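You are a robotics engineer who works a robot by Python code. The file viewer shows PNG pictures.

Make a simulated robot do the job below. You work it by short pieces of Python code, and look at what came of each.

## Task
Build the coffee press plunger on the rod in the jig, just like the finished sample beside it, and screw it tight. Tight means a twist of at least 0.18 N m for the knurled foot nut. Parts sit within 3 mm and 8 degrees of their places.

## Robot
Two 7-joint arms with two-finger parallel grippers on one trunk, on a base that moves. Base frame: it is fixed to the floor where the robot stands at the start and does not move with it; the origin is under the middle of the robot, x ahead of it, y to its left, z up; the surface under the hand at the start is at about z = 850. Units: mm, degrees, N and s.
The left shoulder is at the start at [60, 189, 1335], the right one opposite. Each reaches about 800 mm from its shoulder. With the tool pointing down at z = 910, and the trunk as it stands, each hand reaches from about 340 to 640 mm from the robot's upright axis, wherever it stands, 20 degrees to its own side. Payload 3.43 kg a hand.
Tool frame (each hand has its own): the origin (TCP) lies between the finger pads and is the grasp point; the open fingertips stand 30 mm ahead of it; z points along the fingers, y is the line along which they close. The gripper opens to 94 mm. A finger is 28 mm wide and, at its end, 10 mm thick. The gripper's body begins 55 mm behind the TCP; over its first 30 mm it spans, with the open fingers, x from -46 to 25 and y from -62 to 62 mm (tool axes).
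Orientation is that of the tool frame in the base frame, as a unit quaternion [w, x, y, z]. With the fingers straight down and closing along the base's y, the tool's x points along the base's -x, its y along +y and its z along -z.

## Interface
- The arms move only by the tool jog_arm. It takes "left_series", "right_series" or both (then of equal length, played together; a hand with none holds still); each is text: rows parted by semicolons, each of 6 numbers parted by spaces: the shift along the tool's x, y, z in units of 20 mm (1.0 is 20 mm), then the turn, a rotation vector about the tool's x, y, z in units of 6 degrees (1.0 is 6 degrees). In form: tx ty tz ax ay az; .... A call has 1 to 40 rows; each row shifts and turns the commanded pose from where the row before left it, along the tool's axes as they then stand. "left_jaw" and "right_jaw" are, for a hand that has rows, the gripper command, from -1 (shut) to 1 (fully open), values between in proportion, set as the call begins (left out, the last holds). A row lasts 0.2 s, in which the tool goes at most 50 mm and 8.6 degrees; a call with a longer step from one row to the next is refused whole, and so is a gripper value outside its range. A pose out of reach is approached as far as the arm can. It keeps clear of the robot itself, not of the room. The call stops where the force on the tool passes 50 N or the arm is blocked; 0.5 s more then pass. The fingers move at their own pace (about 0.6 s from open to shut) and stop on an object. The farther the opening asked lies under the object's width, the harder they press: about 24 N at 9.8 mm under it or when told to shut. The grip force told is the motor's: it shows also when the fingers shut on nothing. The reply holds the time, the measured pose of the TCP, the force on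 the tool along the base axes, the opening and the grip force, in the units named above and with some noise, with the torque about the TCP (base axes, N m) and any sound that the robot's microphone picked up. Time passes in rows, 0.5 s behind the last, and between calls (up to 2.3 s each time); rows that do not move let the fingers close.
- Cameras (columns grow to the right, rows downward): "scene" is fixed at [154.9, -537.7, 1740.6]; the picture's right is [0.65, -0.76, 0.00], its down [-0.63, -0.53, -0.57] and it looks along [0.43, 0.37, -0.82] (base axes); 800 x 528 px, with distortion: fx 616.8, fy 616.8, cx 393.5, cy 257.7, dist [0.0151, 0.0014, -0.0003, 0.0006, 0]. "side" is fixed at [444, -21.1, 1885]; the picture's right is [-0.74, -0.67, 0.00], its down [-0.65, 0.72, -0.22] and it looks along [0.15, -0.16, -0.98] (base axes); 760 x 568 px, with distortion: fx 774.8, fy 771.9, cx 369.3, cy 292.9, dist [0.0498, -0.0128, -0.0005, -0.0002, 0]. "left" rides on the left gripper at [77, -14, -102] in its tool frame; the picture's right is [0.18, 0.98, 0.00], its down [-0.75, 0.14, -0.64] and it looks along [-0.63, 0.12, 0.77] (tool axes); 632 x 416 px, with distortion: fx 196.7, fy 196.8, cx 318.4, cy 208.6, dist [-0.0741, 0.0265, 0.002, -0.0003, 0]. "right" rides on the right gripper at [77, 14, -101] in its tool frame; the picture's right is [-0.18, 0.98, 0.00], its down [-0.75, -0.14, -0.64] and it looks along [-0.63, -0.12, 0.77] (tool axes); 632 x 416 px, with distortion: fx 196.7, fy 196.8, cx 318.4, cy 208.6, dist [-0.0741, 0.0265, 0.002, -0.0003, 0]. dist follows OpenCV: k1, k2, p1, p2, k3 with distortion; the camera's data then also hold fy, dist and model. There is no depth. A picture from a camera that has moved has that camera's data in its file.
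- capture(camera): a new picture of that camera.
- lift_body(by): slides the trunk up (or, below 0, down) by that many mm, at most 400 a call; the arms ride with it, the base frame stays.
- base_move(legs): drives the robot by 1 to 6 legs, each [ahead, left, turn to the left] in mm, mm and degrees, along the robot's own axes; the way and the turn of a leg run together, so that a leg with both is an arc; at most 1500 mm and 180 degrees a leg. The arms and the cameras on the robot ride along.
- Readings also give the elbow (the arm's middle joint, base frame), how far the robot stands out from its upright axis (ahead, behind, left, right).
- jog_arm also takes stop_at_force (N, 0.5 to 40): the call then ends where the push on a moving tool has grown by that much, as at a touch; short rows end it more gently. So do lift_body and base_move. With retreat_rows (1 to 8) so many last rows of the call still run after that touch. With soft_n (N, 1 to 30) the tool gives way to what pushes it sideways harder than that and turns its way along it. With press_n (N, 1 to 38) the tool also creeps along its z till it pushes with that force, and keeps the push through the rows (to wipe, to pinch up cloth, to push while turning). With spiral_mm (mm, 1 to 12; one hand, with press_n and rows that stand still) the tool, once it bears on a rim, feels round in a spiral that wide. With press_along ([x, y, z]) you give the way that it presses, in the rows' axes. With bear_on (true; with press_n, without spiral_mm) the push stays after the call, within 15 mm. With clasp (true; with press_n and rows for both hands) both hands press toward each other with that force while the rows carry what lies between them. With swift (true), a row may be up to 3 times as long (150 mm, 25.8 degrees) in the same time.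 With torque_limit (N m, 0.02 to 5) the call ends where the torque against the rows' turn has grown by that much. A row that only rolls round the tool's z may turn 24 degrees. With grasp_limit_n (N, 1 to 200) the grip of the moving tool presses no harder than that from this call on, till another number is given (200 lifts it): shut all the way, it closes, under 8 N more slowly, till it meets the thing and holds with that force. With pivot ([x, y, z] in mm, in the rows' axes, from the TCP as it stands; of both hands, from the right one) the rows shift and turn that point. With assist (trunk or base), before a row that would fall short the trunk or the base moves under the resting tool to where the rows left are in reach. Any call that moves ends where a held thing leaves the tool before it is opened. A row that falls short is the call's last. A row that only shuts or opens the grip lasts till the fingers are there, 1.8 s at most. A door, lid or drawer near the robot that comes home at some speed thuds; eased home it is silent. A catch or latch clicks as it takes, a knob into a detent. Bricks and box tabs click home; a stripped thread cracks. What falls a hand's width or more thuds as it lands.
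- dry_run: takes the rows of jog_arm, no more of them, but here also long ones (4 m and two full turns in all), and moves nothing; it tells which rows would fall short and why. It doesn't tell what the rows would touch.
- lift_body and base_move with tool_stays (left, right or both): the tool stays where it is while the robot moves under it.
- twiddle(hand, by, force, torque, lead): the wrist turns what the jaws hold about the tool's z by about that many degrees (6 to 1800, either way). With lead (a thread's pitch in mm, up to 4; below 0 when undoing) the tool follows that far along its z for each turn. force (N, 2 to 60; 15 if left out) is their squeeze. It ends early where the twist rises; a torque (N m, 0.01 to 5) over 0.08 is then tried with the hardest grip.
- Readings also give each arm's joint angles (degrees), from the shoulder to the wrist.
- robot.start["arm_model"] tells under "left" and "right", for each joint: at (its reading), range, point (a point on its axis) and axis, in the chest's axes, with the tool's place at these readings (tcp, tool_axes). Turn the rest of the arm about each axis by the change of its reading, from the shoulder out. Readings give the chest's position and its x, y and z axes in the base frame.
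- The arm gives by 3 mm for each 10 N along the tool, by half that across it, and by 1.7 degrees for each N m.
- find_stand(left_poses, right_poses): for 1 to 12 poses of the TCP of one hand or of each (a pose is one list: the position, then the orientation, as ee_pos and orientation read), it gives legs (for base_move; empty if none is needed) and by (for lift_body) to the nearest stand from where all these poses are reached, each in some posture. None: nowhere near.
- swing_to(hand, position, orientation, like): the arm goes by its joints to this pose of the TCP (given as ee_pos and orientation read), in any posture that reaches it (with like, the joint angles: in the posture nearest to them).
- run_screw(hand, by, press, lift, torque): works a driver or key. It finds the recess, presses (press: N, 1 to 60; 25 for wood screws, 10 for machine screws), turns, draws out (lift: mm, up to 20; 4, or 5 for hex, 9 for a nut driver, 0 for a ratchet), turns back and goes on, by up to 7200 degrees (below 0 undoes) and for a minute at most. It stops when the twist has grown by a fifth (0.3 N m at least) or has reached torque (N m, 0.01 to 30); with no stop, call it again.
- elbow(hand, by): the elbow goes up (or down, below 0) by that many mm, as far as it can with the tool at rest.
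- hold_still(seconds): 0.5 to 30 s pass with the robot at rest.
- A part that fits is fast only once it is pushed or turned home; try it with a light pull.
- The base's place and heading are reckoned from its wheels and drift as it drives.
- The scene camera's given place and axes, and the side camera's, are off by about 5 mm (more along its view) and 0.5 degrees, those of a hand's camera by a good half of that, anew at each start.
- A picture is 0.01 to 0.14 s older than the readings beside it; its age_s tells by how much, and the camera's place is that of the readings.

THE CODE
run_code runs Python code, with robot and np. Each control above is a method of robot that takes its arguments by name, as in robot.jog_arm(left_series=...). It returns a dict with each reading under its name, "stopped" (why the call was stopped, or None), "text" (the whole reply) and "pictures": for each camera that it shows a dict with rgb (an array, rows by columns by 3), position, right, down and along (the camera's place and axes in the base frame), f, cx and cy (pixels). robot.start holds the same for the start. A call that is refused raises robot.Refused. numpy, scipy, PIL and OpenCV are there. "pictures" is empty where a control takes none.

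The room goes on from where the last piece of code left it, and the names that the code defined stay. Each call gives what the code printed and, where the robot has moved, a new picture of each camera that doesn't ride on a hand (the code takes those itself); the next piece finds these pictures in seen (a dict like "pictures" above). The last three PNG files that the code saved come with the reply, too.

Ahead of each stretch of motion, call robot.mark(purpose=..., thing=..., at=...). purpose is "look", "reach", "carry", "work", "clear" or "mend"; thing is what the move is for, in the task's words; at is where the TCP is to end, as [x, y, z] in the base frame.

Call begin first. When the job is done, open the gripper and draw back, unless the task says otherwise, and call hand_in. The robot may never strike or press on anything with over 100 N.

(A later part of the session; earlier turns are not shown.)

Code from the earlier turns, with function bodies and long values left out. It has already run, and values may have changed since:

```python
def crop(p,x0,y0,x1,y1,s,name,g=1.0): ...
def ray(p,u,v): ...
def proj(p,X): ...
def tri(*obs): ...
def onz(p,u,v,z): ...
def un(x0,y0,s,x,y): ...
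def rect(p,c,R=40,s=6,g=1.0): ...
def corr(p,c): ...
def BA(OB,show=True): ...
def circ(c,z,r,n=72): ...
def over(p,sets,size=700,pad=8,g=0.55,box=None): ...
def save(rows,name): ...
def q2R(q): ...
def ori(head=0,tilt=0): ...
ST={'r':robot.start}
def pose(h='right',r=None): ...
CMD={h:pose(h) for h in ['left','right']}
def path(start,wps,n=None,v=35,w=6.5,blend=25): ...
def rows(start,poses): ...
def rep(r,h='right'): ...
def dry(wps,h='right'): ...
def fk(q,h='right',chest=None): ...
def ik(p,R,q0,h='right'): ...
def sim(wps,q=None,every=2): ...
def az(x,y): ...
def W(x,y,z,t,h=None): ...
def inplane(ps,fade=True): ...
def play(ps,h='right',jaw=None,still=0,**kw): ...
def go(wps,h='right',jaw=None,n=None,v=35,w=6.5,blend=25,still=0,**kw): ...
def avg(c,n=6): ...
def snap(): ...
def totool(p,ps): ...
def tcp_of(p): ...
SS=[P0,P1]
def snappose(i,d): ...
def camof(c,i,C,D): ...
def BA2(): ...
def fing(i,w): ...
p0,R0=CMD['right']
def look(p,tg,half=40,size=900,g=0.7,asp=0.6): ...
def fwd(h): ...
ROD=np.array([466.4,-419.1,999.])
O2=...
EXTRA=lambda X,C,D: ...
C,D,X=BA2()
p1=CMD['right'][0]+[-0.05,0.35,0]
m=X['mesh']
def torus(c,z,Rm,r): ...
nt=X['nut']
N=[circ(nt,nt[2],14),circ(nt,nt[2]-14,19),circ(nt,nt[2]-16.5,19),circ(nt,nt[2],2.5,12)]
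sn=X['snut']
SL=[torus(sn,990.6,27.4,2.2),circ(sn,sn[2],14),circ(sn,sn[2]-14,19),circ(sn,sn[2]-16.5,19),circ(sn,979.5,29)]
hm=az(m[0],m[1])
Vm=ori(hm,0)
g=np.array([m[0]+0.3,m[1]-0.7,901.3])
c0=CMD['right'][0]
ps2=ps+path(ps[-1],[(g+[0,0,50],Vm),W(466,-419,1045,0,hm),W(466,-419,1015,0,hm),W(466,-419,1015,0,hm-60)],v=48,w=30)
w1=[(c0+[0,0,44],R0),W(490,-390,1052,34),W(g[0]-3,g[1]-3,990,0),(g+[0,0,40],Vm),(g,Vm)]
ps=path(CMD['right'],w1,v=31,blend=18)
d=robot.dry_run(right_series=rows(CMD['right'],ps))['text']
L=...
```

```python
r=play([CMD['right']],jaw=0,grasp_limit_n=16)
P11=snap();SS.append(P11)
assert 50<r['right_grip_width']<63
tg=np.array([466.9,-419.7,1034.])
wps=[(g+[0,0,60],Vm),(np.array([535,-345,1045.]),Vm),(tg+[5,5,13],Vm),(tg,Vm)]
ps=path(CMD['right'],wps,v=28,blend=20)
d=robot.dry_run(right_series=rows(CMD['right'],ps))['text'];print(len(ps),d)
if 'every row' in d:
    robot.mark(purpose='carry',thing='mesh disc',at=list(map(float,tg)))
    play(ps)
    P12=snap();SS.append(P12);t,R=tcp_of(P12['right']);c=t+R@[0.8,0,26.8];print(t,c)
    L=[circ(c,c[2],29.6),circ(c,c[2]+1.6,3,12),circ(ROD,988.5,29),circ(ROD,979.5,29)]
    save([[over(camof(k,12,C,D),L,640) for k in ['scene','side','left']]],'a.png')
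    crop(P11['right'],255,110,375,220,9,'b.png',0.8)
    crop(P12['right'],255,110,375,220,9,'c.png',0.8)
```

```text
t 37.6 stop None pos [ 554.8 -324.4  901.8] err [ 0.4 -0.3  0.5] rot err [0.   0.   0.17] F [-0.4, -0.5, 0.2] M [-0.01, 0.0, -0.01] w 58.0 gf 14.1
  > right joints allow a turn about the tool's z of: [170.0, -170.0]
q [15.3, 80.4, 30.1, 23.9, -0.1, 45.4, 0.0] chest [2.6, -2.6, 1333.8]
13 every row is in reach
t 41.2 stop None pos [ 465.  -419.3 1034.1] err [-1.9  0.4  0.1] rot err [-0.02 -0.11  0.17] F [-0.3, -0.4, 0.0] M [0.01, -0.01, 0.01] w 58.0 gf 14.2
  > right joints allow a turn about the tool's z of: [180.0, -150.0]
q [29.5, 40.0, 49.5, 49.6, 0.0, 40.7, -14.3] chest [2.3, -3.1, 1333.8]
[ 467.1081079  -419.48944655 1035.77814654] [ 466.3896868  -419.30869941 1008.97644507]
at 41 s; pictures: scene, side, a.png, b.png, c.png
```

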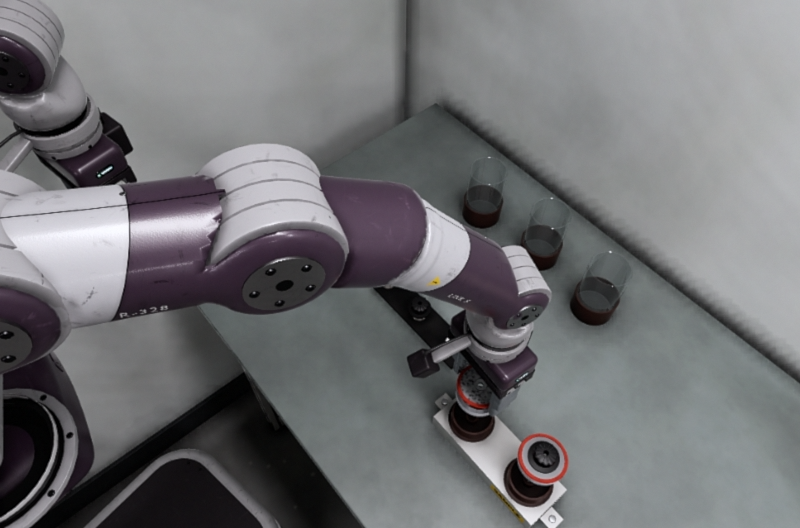

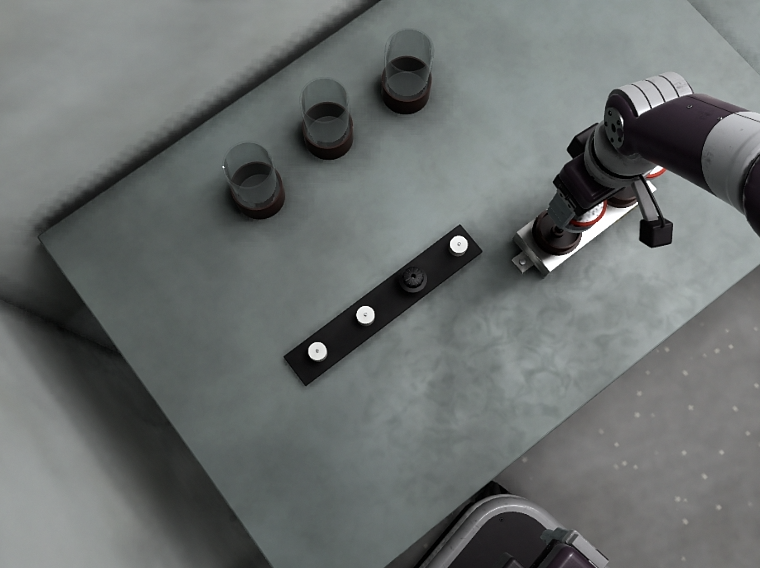

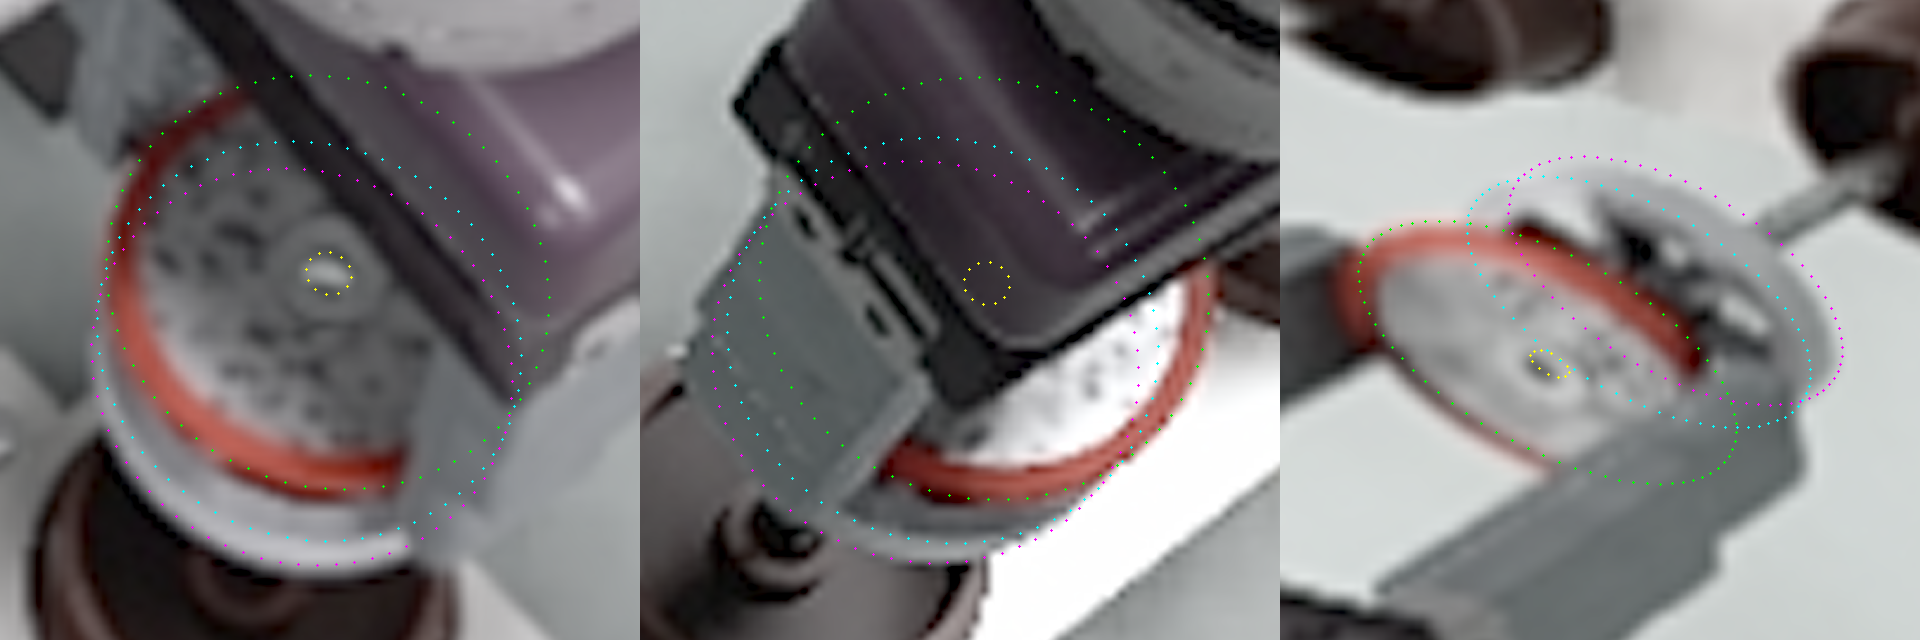

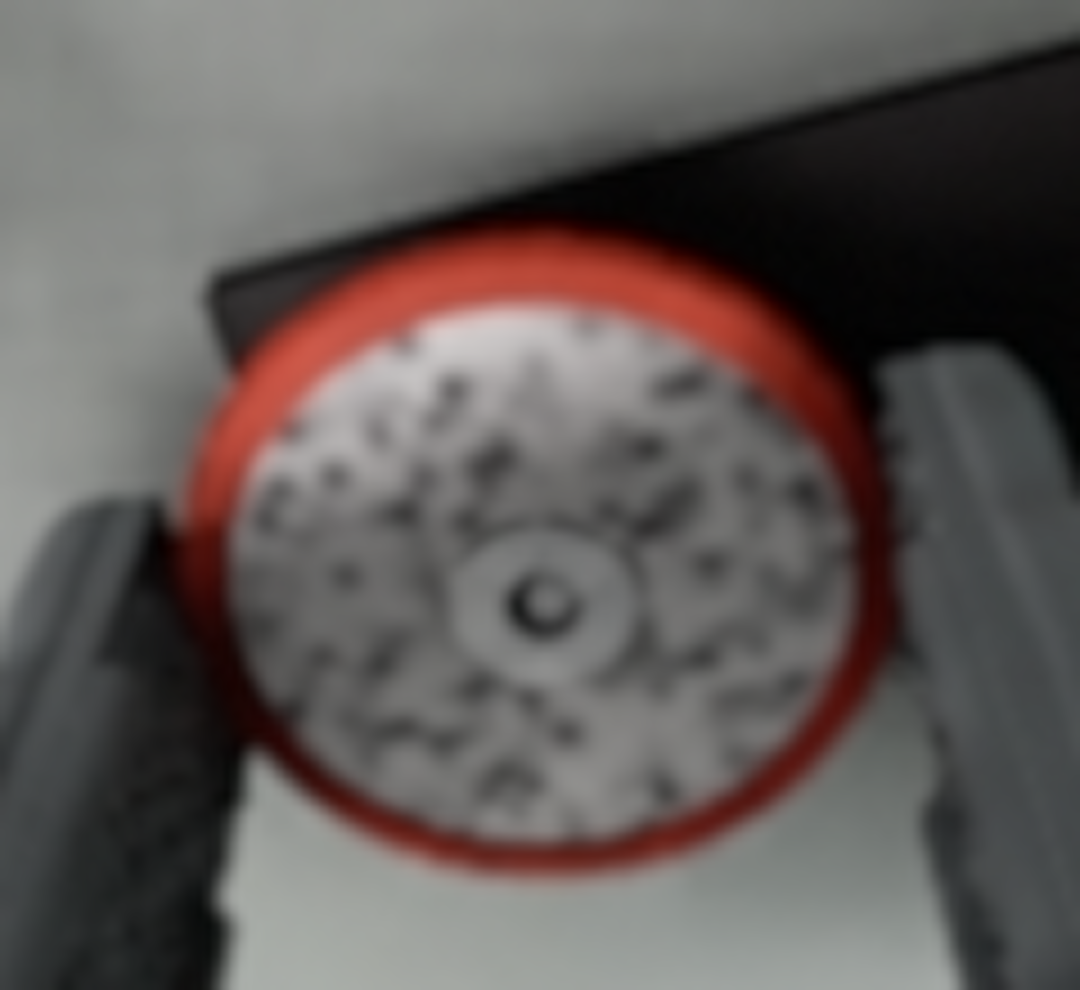

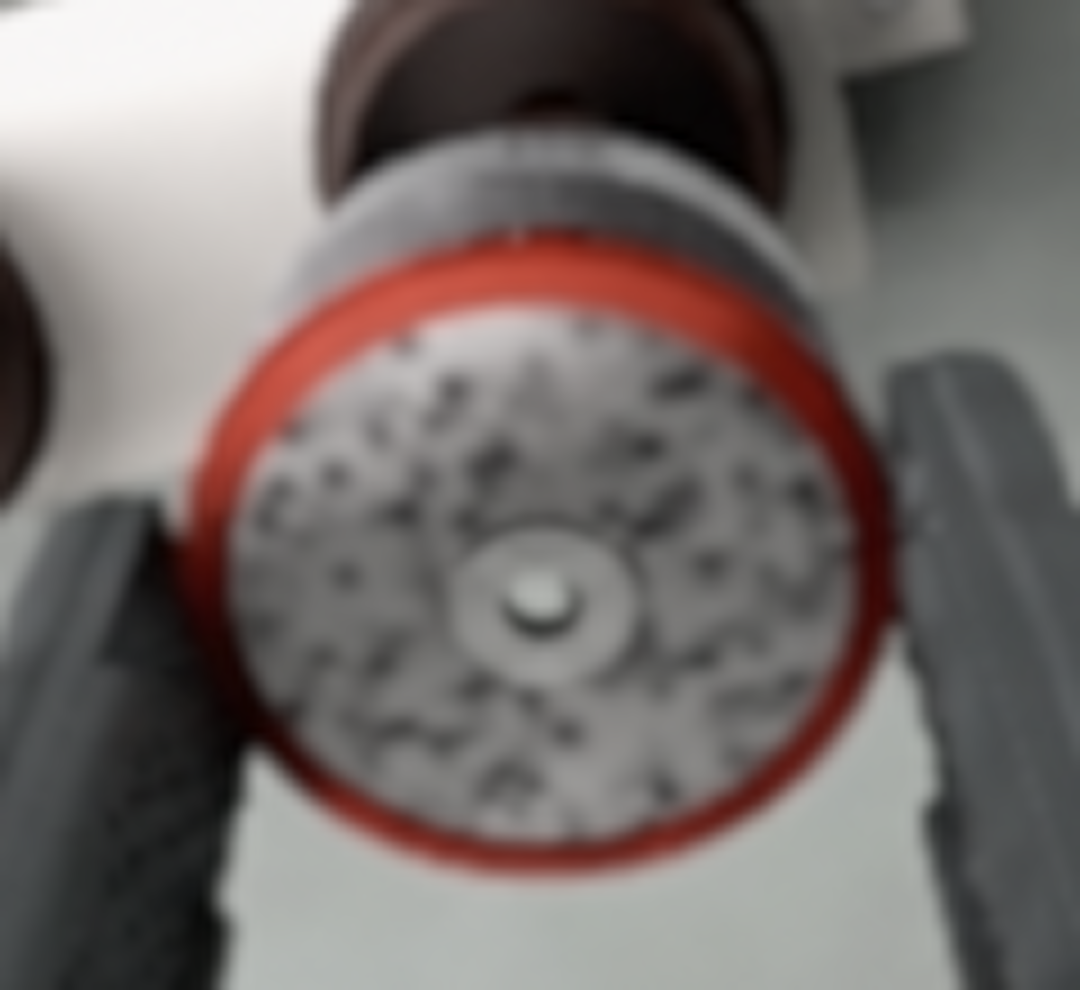

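```python
def unover(p,sets,size,xy,pad=8):
    a=np.vstack([proj(p,s) for s in sets]);h=(a.max(0)-a.min(0)).max()/2+pad;c=(a.max(0)+a.min(0))/2
    return c+(np.array(xy)-size/2)*h/(size/2)
O2+=[('right',12,'T_mesh',un(255,110,9,544,602)),('scene',12,'T_mesh',unover(camof('scene',12,C,D),L,640,(327,272)))]
def marks(c,i,names,h=12,size=380):
    p=camof(c,i,C,D);return [over(p,[X[n][None]],size,pad=h,g=.8) for n in names]
save([marks('right',12,['j1','j2','bolt','snut','nut'])],'a.png')
save([[over(camof('right',12,C,D),L+[circ(ROD,890,32.5)],1000)]],'b.png')
```

```text
at 41 s; pictures: a.png, b.png
```

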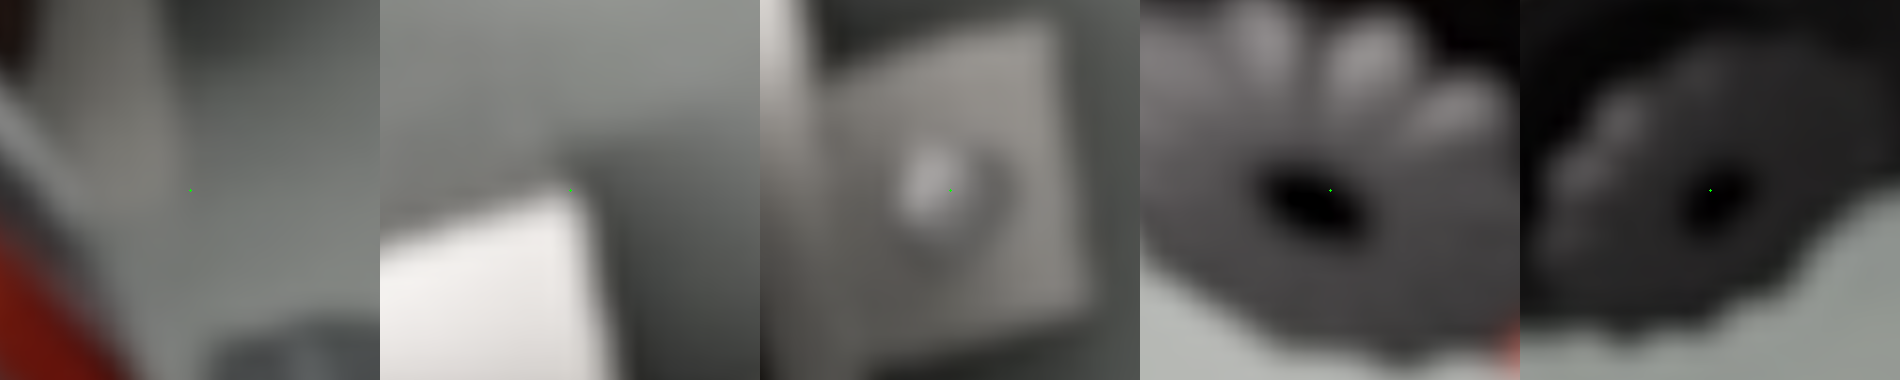

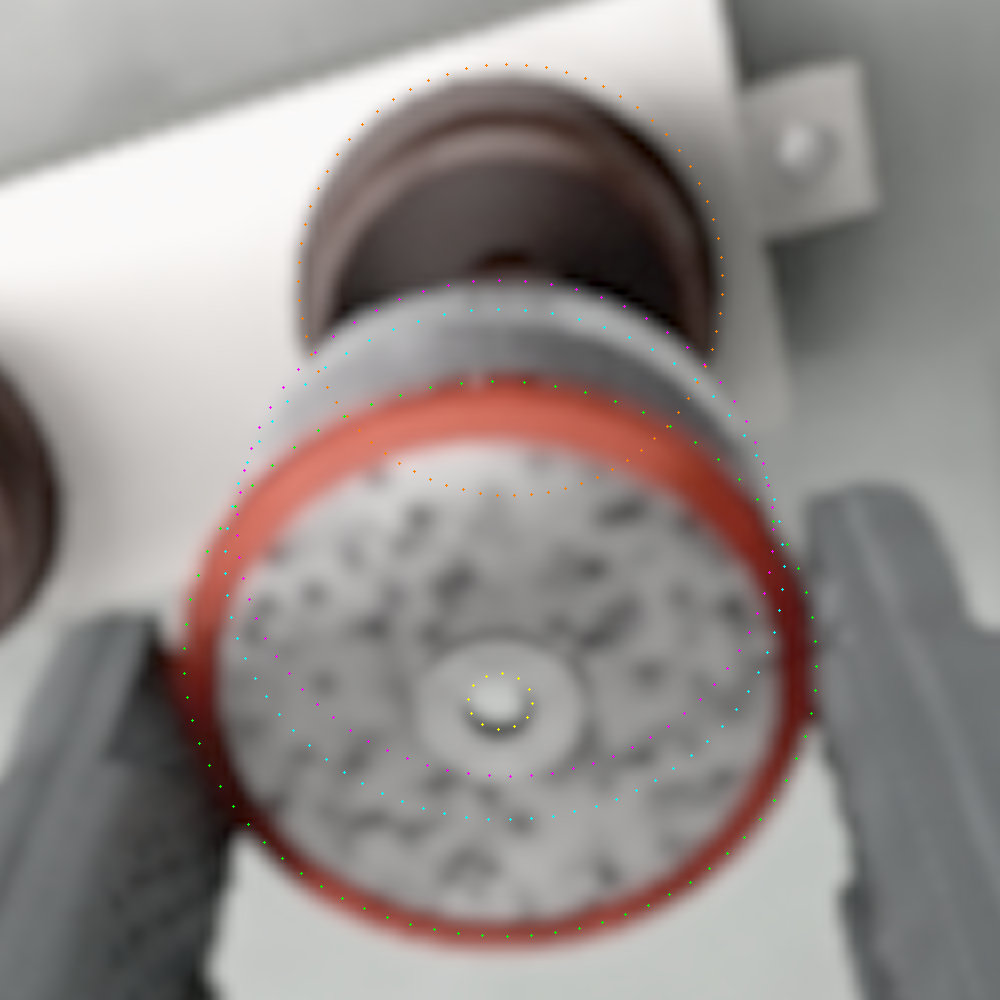

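```python
p1=CMD['right'][0]+[-0.2,0.1,0]
zs=np.cumsum([2,2,1.5,1.2,1.2,1.2,1.2,1.5,1.5,1.5,1.2,1,1,1,1,1])
robot.mark(purpose='carry',thing='mesh disc',at=[float(p1[0]),float(p1[1]),float(p1[2]-18.5)])
r=play([(p1-[0,0,z],Vm) for z in zs],stop_at_force=3)
P13=snap();SS.append(P13);t,R=tcp_of(P13['right']);c=t+R@[0.5,0,26.8];print(t,c)
L=[circ(c,c[2],29.6),circ(c,c[2]+1.6,3,12),circ(ROD,999,2.4,12),circ(ROD,979.5,29)]
save([[over(camof(k,13,C,D),L,640) for k in ['scene','right','left']]],'a.png')
```

```text
t 45.0 stop stopped in row 16 (right hand): the force on the tool changed by as much as was asked; the commanded pose now lies on the row's line, as far along as the tool got pos [ 466.1 -419.4 1015.5] err [-0.6  0.2  2.5] rot err [0.   0.   0.17] F [-0.1, -0.3, 1.2] M [-0.02, 0.01, 0.02] w 58.0 gf 13.9
  > right joints allow a turn about the tool's z of: [180.0, -150.0]
  > stopped in row 16 (right hand): the force on the tool changed by as much as was asked; the commanded pose now lies on the row's line, as far along as the tool got
q [29.5, 43.3, 49.1, 48.0, -0.1, 39.4, -14.2] chest [1.1, -0.9, 1333.7]
[ 467.20841796 -417.89472014 1016.23957732] [ 466.73533709 -417.77518262  989.43935521]
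at 45 s; pictures: scene, side, a.png
```

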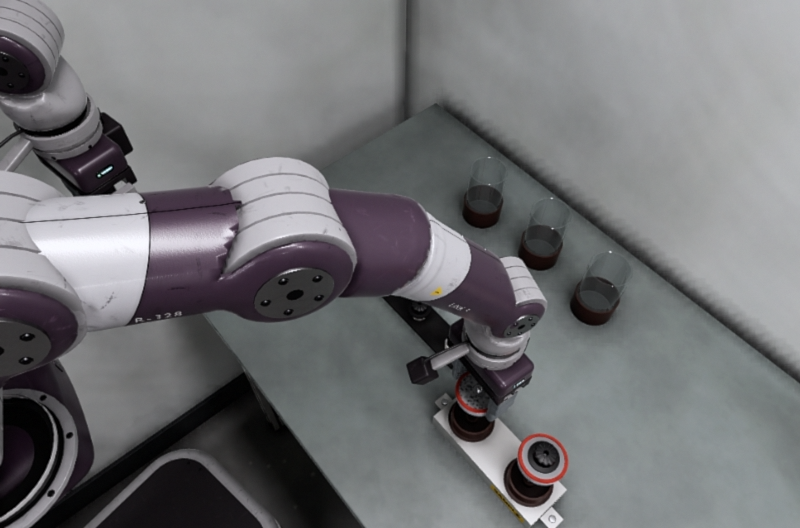

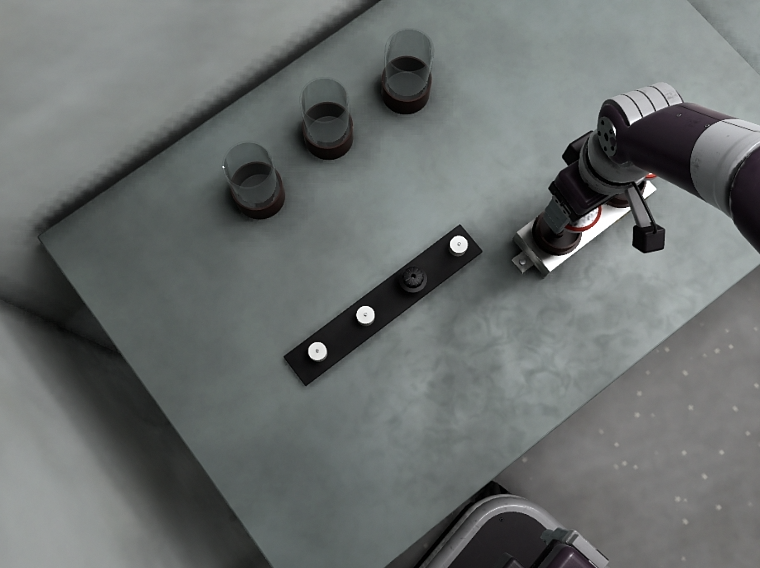

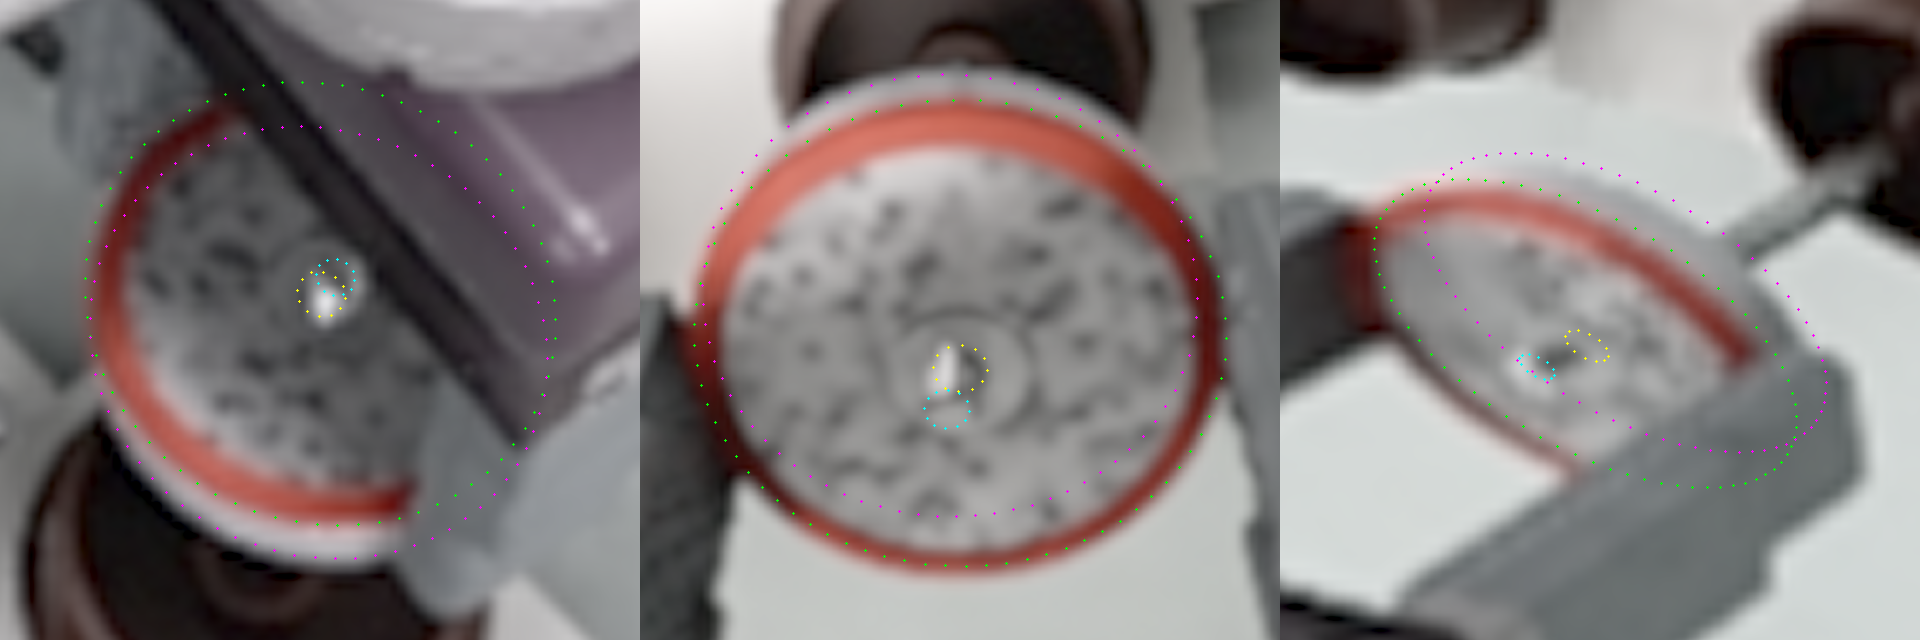

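```python
CMD['right']=(np.array([p1[0],p1[1],1015.2]),Vm);c0=CMD['right'][0]
Vn=ori(35,0);g=np.array([nt[0]-0.4,nt[1]-0.2,908.8])
w1=[(c0+[0,0,36],Vm),(np.array([500,-360,1045.]),ori(0,0)),(g+[0,0,48],Vn),(g,Vn)]
ps=path(CMD['right'],w1,v=31,blend=18)
d=robot.dry_run(right_series=rows(CMD['right'],ps+[(g+[0,0,50],Vn),(c0+[0,0,25],ori(115,0)),(c0+[0,0,20],ori(0,0)),(c0+[0,0,20],ori(-100,0)),(c0+[0,0,20],ori(-185,0))]))['text'];print(len(ps),d,g)
for p,R in ps: print(p.round())
if 'every row' in d:
    robot.mark(purpose='clear',thing='mesh disc',at=list(map(float,c0)))
    play([CMD['right']],jaw=68)
    robot.mark(purpose='reach',thing='knurled foot nut',at=list(map(float,g)))
    play(ps)
    P14=snap();SS.append(P14);t,R=tcp_of(P14['right']);print(t,R.T@(nt-t))
    N=[circ(nt,nt[2],13.5),circ(nt,nt[2]-14,19),circ(nt,nt[2],2.5,12)]
    L2=[circ(ROD,990.5,30),circ(ROD,979.5,29),circ(ROD,999,2.4,12)]
    save([[over(camof(c,14,C,D),N+[fing(14,68)],620) for c in ['scene','side','right']],[over(camof(c,14,C,D),L2,620) for c in ['scene','side','left']]],'a.png')
    crop(P14['right'],280,145,350,215,14,'b.png',0.5)
```

```text
15 every row is in reach [ 568.59960809 -244.89069009  908.8       ]
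[ 467. -420. 1020.]
[ 467. -420. 1033.]
[ 470. -414. 1048.]
[ 481. -395. 1049.]
[ 493. -372. 1046.]
[ 505. -352. 1038.]
[ 516. -333. 1024.]
[ 527. -314. 1010.]
[ 539. -295.  995.]
[ 550. -277.  981.]
[ 561. -258.  967.]
[ 568. -246.  948.]
[ 569. -245.  927.]
[ 569. -245.  914.]
[ 569. -245.  909.]
t 45.5 stop None pos [ 466.  -418.8 1015.9] err [-0.7  0.8  0.7] rot err [0.   0.   0.17] F [-0.2, 0.6, 0.0] M [-0.02, 0.0, -0.02] w 67.8 gf 0.0
  > right joints allow a turn about the tool's z of: [180.0, -150.0]
q [29.4, 43.3, 49.2, 48.1, 0.0, 39.3, -14.2] chest [1.4, -1.0, 1333.7]
t 48.9 stop None pos [ 568.4 -244.4  910.3] err [-0.2  0.5  1.5] rot err [ 0.03 -0.11  0.02] F [-0.2, 0.7, 0.1] M [-0.03, -0.01, -0.01] w 67.8 gf 0.1
  > right joints allow a turn about the tool's z of: [210.0, -130.0]
q [6.2, 78.3, 29.8, 27.6, 0.2, 44.3, -41.3] chest [1.6, -1.1, 1334.2]
[ 568.76316319 -243.57281269  910.24715352] [ 0.4935805  -1.09378667 20.34821999]
at 49 s; pictures: scene, side, a.png, b.png
```

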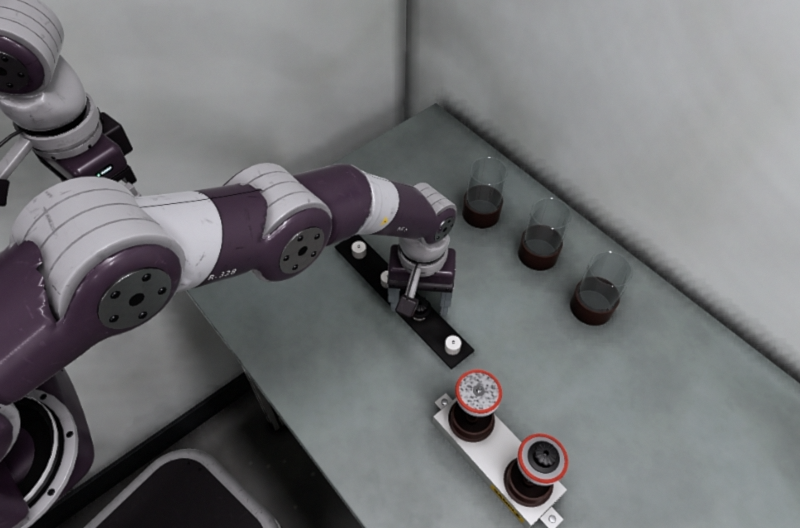

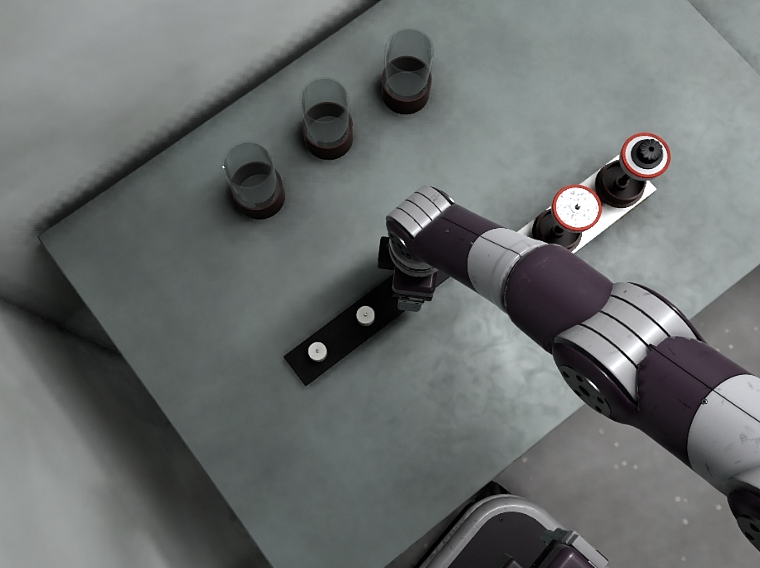

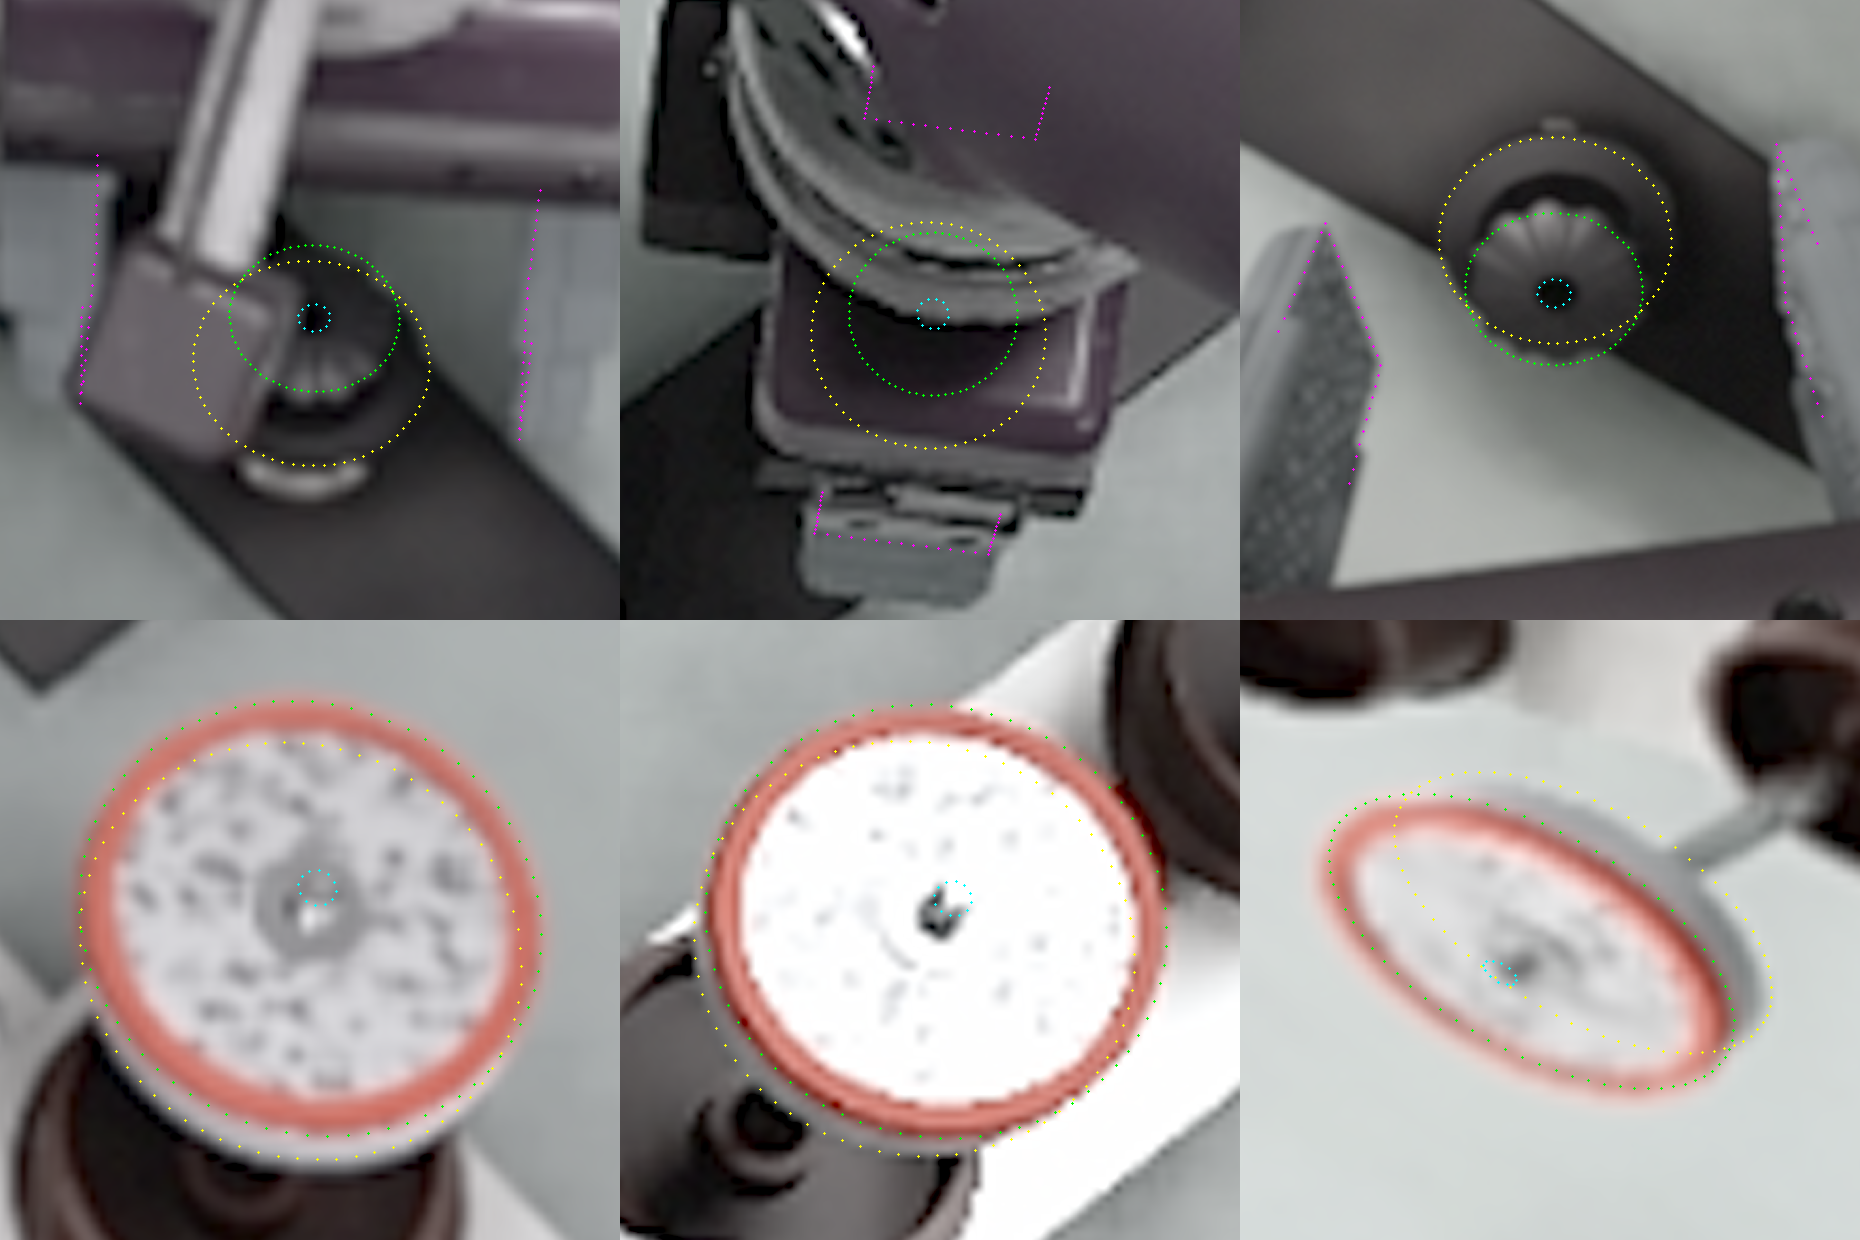

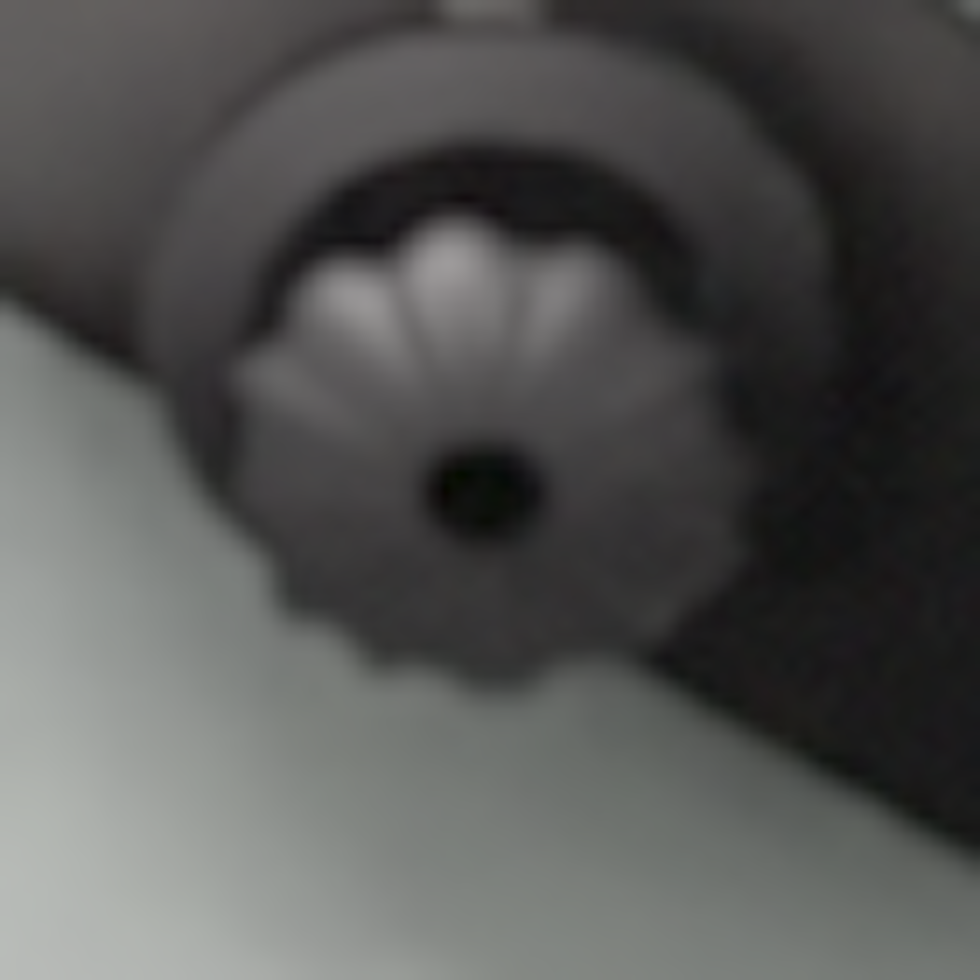

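```python
p12=camof('right',12,C,D)
for n_,xy in dict(j2=(196,178),bolt=(192,197),snut=(171,204),nut=(198,203)).items(): O2.append(('right',12,n_,unover(p12,[X[n_][None]],380,xy,12)))
O2+=[('right',14,'nut',un(280,145,14,484,493))]
Lm=[circ(m,875,29.6),circ(m,876,25),circ(m,876.6,3,12),fing(10,73)]
O2+=[('right',10,'mesh',unover(camof('right',10,C,D),Lm,620,(322,306)))]
C,D,X=BA2()
t,R=snappose(14,D[14]);print(t,R.T@(X['nut']-t))
t,R=snappose(12,D[12]);print(t,t+R@X['T_mesh'])
```

```text
scene [ 0.38 -0.89  0.68  0.31  0.07 -0.05]
side [-1.36  0.06 -1.62  0.05  0.05  0.06]
left [-0.47  0.44 -0.65 -0.09  0.22 -0.02]
right [ 2.29  2.19  0.17 -0.29  0.15 -0.08]
f [-0.58  1.11  0.43]
[[-0.11  0.12  0.05  0.06 -0.    0.02]
 [-0.02 -0.42  0.22  0.    0.   -0.09]
 [-0.05  0.02 -0.22  0.04  0.01  0.04]
 [-0.   -0.   -0.    0.    0.   -0.  ]
 [-0.14 -0.05  0.53 -0.14  0.   -0.01]
 [ 0.    0.   -0.    0.   -0.   -0.  ]
 [ 0.   -0.   -0.   -0.   -0.    0.  ]
 [ 0.    0.   -0.   -0.   -0.    0.  ]
 [ 0.11  0.07  0.27  0.01 -0.01  0.  ]
 [ 0.   -0.   -0.    0.    0.    0.  ]
 [-0.39  0.73 -0.39  0.01  0.01 -0.  ]
 [-0.    0.   -0.   -0.   -0.    0.  ]
 [ 0.12  0.02 -0.74 -0.02 -0.    0.04]
 [-0.   -0.   -0.    0.    0.   -0.  ]
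 [ 0.43 -0.42  0.14 -0.01 -0.01  0.  ]]
T_lid [ 8.3 -0.1 25.4] [0.3 0.3 0.7]
T_mesh [ 0.9  0.  24.3] [0.9 0.3 1.7]
T_wheel [ 2.5 -0.3 20.8] [0.5 0.3 0.8]
bolt [ 475.4 -369.1  854.6] [0.6 0.5 1.2]
j1 [ 507.4 -386.6  881.4] [0.6 0.4 0.9]
j2 [ 438.8 -374.2  879.5] [0.5 0.5 1.1]
j3 [ 405.7 -561.5  880.6] [0.6 0.9 1.1]
lidhub [ 582.8 -165.5  889.6] [0.7 0.4 0.7]
mesh [ 554.4 -323.7  876.7] [0.5 0.4 0.7]
nut [ 569.2 -244.8  889.9] [0.5 0.4 0.6]
rodbase [ 466.5 -419.4  885.3] [0.5 0.5 0.9]
rodtop [ 466.4 -419.3  998.6] [0.5 0.4 0.9]
shoulder [ 466.3 -419.3  979.4] [0.5 0.4 0.6]
snut [ 446.8 -528.2 1010.1] [0.5 0.7 0.7]
strip1 [ 526.7 -344.1  852.1] [0.6 0.5 0.8]
strip2 [580.4 -43.6 852.8] [0.8 0.7 0.8]
wheel [596.6 -87.3 882.5] [0.7 0.6 0.7]
rms px 0.23410910120480966 [ 0.2 -0.5  0.6  0.1  0.   0.3 -0.3 -0.6 -0.1  0.5 -0.   0.6  0.1 -0.4
  0.3  0.  -0.3  0.4 -0.  -0.4  0.8  0. ]
  big ('left', 0, 'rodtop') [-0.8  0. ]
[ 569.18966716 -243.99670116  910.38488093] [ 0.48504645 -0.76082361 20.47713515]
[ 467.22998752 -419.46721576 1035.03705956] [ 466.42318439 -419.23118361 1010.75359982]
at 49 s; pictures: none, as the robot has not moved
```

```python
g2=CMD['right'][0]+Vn@[0.4,-0.6,0.8]
r=play([(g2,Vn)],jaw=0,grasp_limit_n=20,still=4)
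P15=snap();SS.append(P15)
assert 20<r['right_grip_width']<31 and r['right_gripper_force']>12
Vs=ori(115,0);tg=np.array([466.1,-419.6,1039.])
wps=[(g2+[0,0,45],Vn),(np.array([525,-320,1048.]),ori(78,0)),(tg+[4,7,12],ori(113,0)),(tg,Vs)]
ps=path(CMD['right'],wps,v=30,w=7.5,blend=20)
d=robot.dry_run(right_series=rows(CMD['right'],ps))['text'];print(len(ps),d)
if 'every row' in d:
    robot.mark(purpose='carry',thing='knurled foot nut',at=list(map(float,tg)))
    play(ps)
    P16=snap();SS.append(P16);t,R=tcp_of(P16['right']);c=t+R@[0,0,19.7];print(t,c)
    L=[circ(c,c[2],13.5),circ(c,c[2]-14,19),circ(c,c[2],2.5,12),circ(ROD,990.7,30),circ(ROD,979.5,29)]
    save([[over(camof(k,16,C,D),L,640) for k in ['scene','side','left']]],'a.png')
    save([[over(camof('right',16,C,D),L,1000)]],'b.png')
    crop(P16['right'],280,145,350,215,14,'c.png',0.5)
```

```text
t 50.2 stop None pos [ 569.4 -244.6  908. ] err [0.8 1.  0. ] rot err [0.   0.   0.02] F [0.1, 0.5, 0.8] M [-0.01, 0.0, -0.05] w 26.4 gf 16.6
  > right joints allow a turn about the tool's z of: [210.0, -130.0]
q [6.2, 78.8, 29.4, 27.4, 0.0, 44.4, -41.3] chest [1.4, -1.1, 1334.2]
17 every row is in reach
t 54.0 stop None pos [ 464.1 -420.  1038.3] err [-2.  -0.4 -0.7] rot err [ 0.07 -0.32 -0.25] F [-0.3, 0.2, 0.0] M [0.0, -0.01, 0.0] w 26.8 gf 18.9
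  > right joints allow a turn about the tool's z of: [310.0, -20.0]
q [29.7, 39.1, 49.2, 50.9, 0.3, 40.6, -144.7] chest [2.4, -1.9, 1334.0]
[ 464.6110399  -420.01724642 1039.95223199] [ 464.68154323 -419.98578092 1020.25238328]
at 54 s; pictures: scene, side, a.png, b.png, c.png
```

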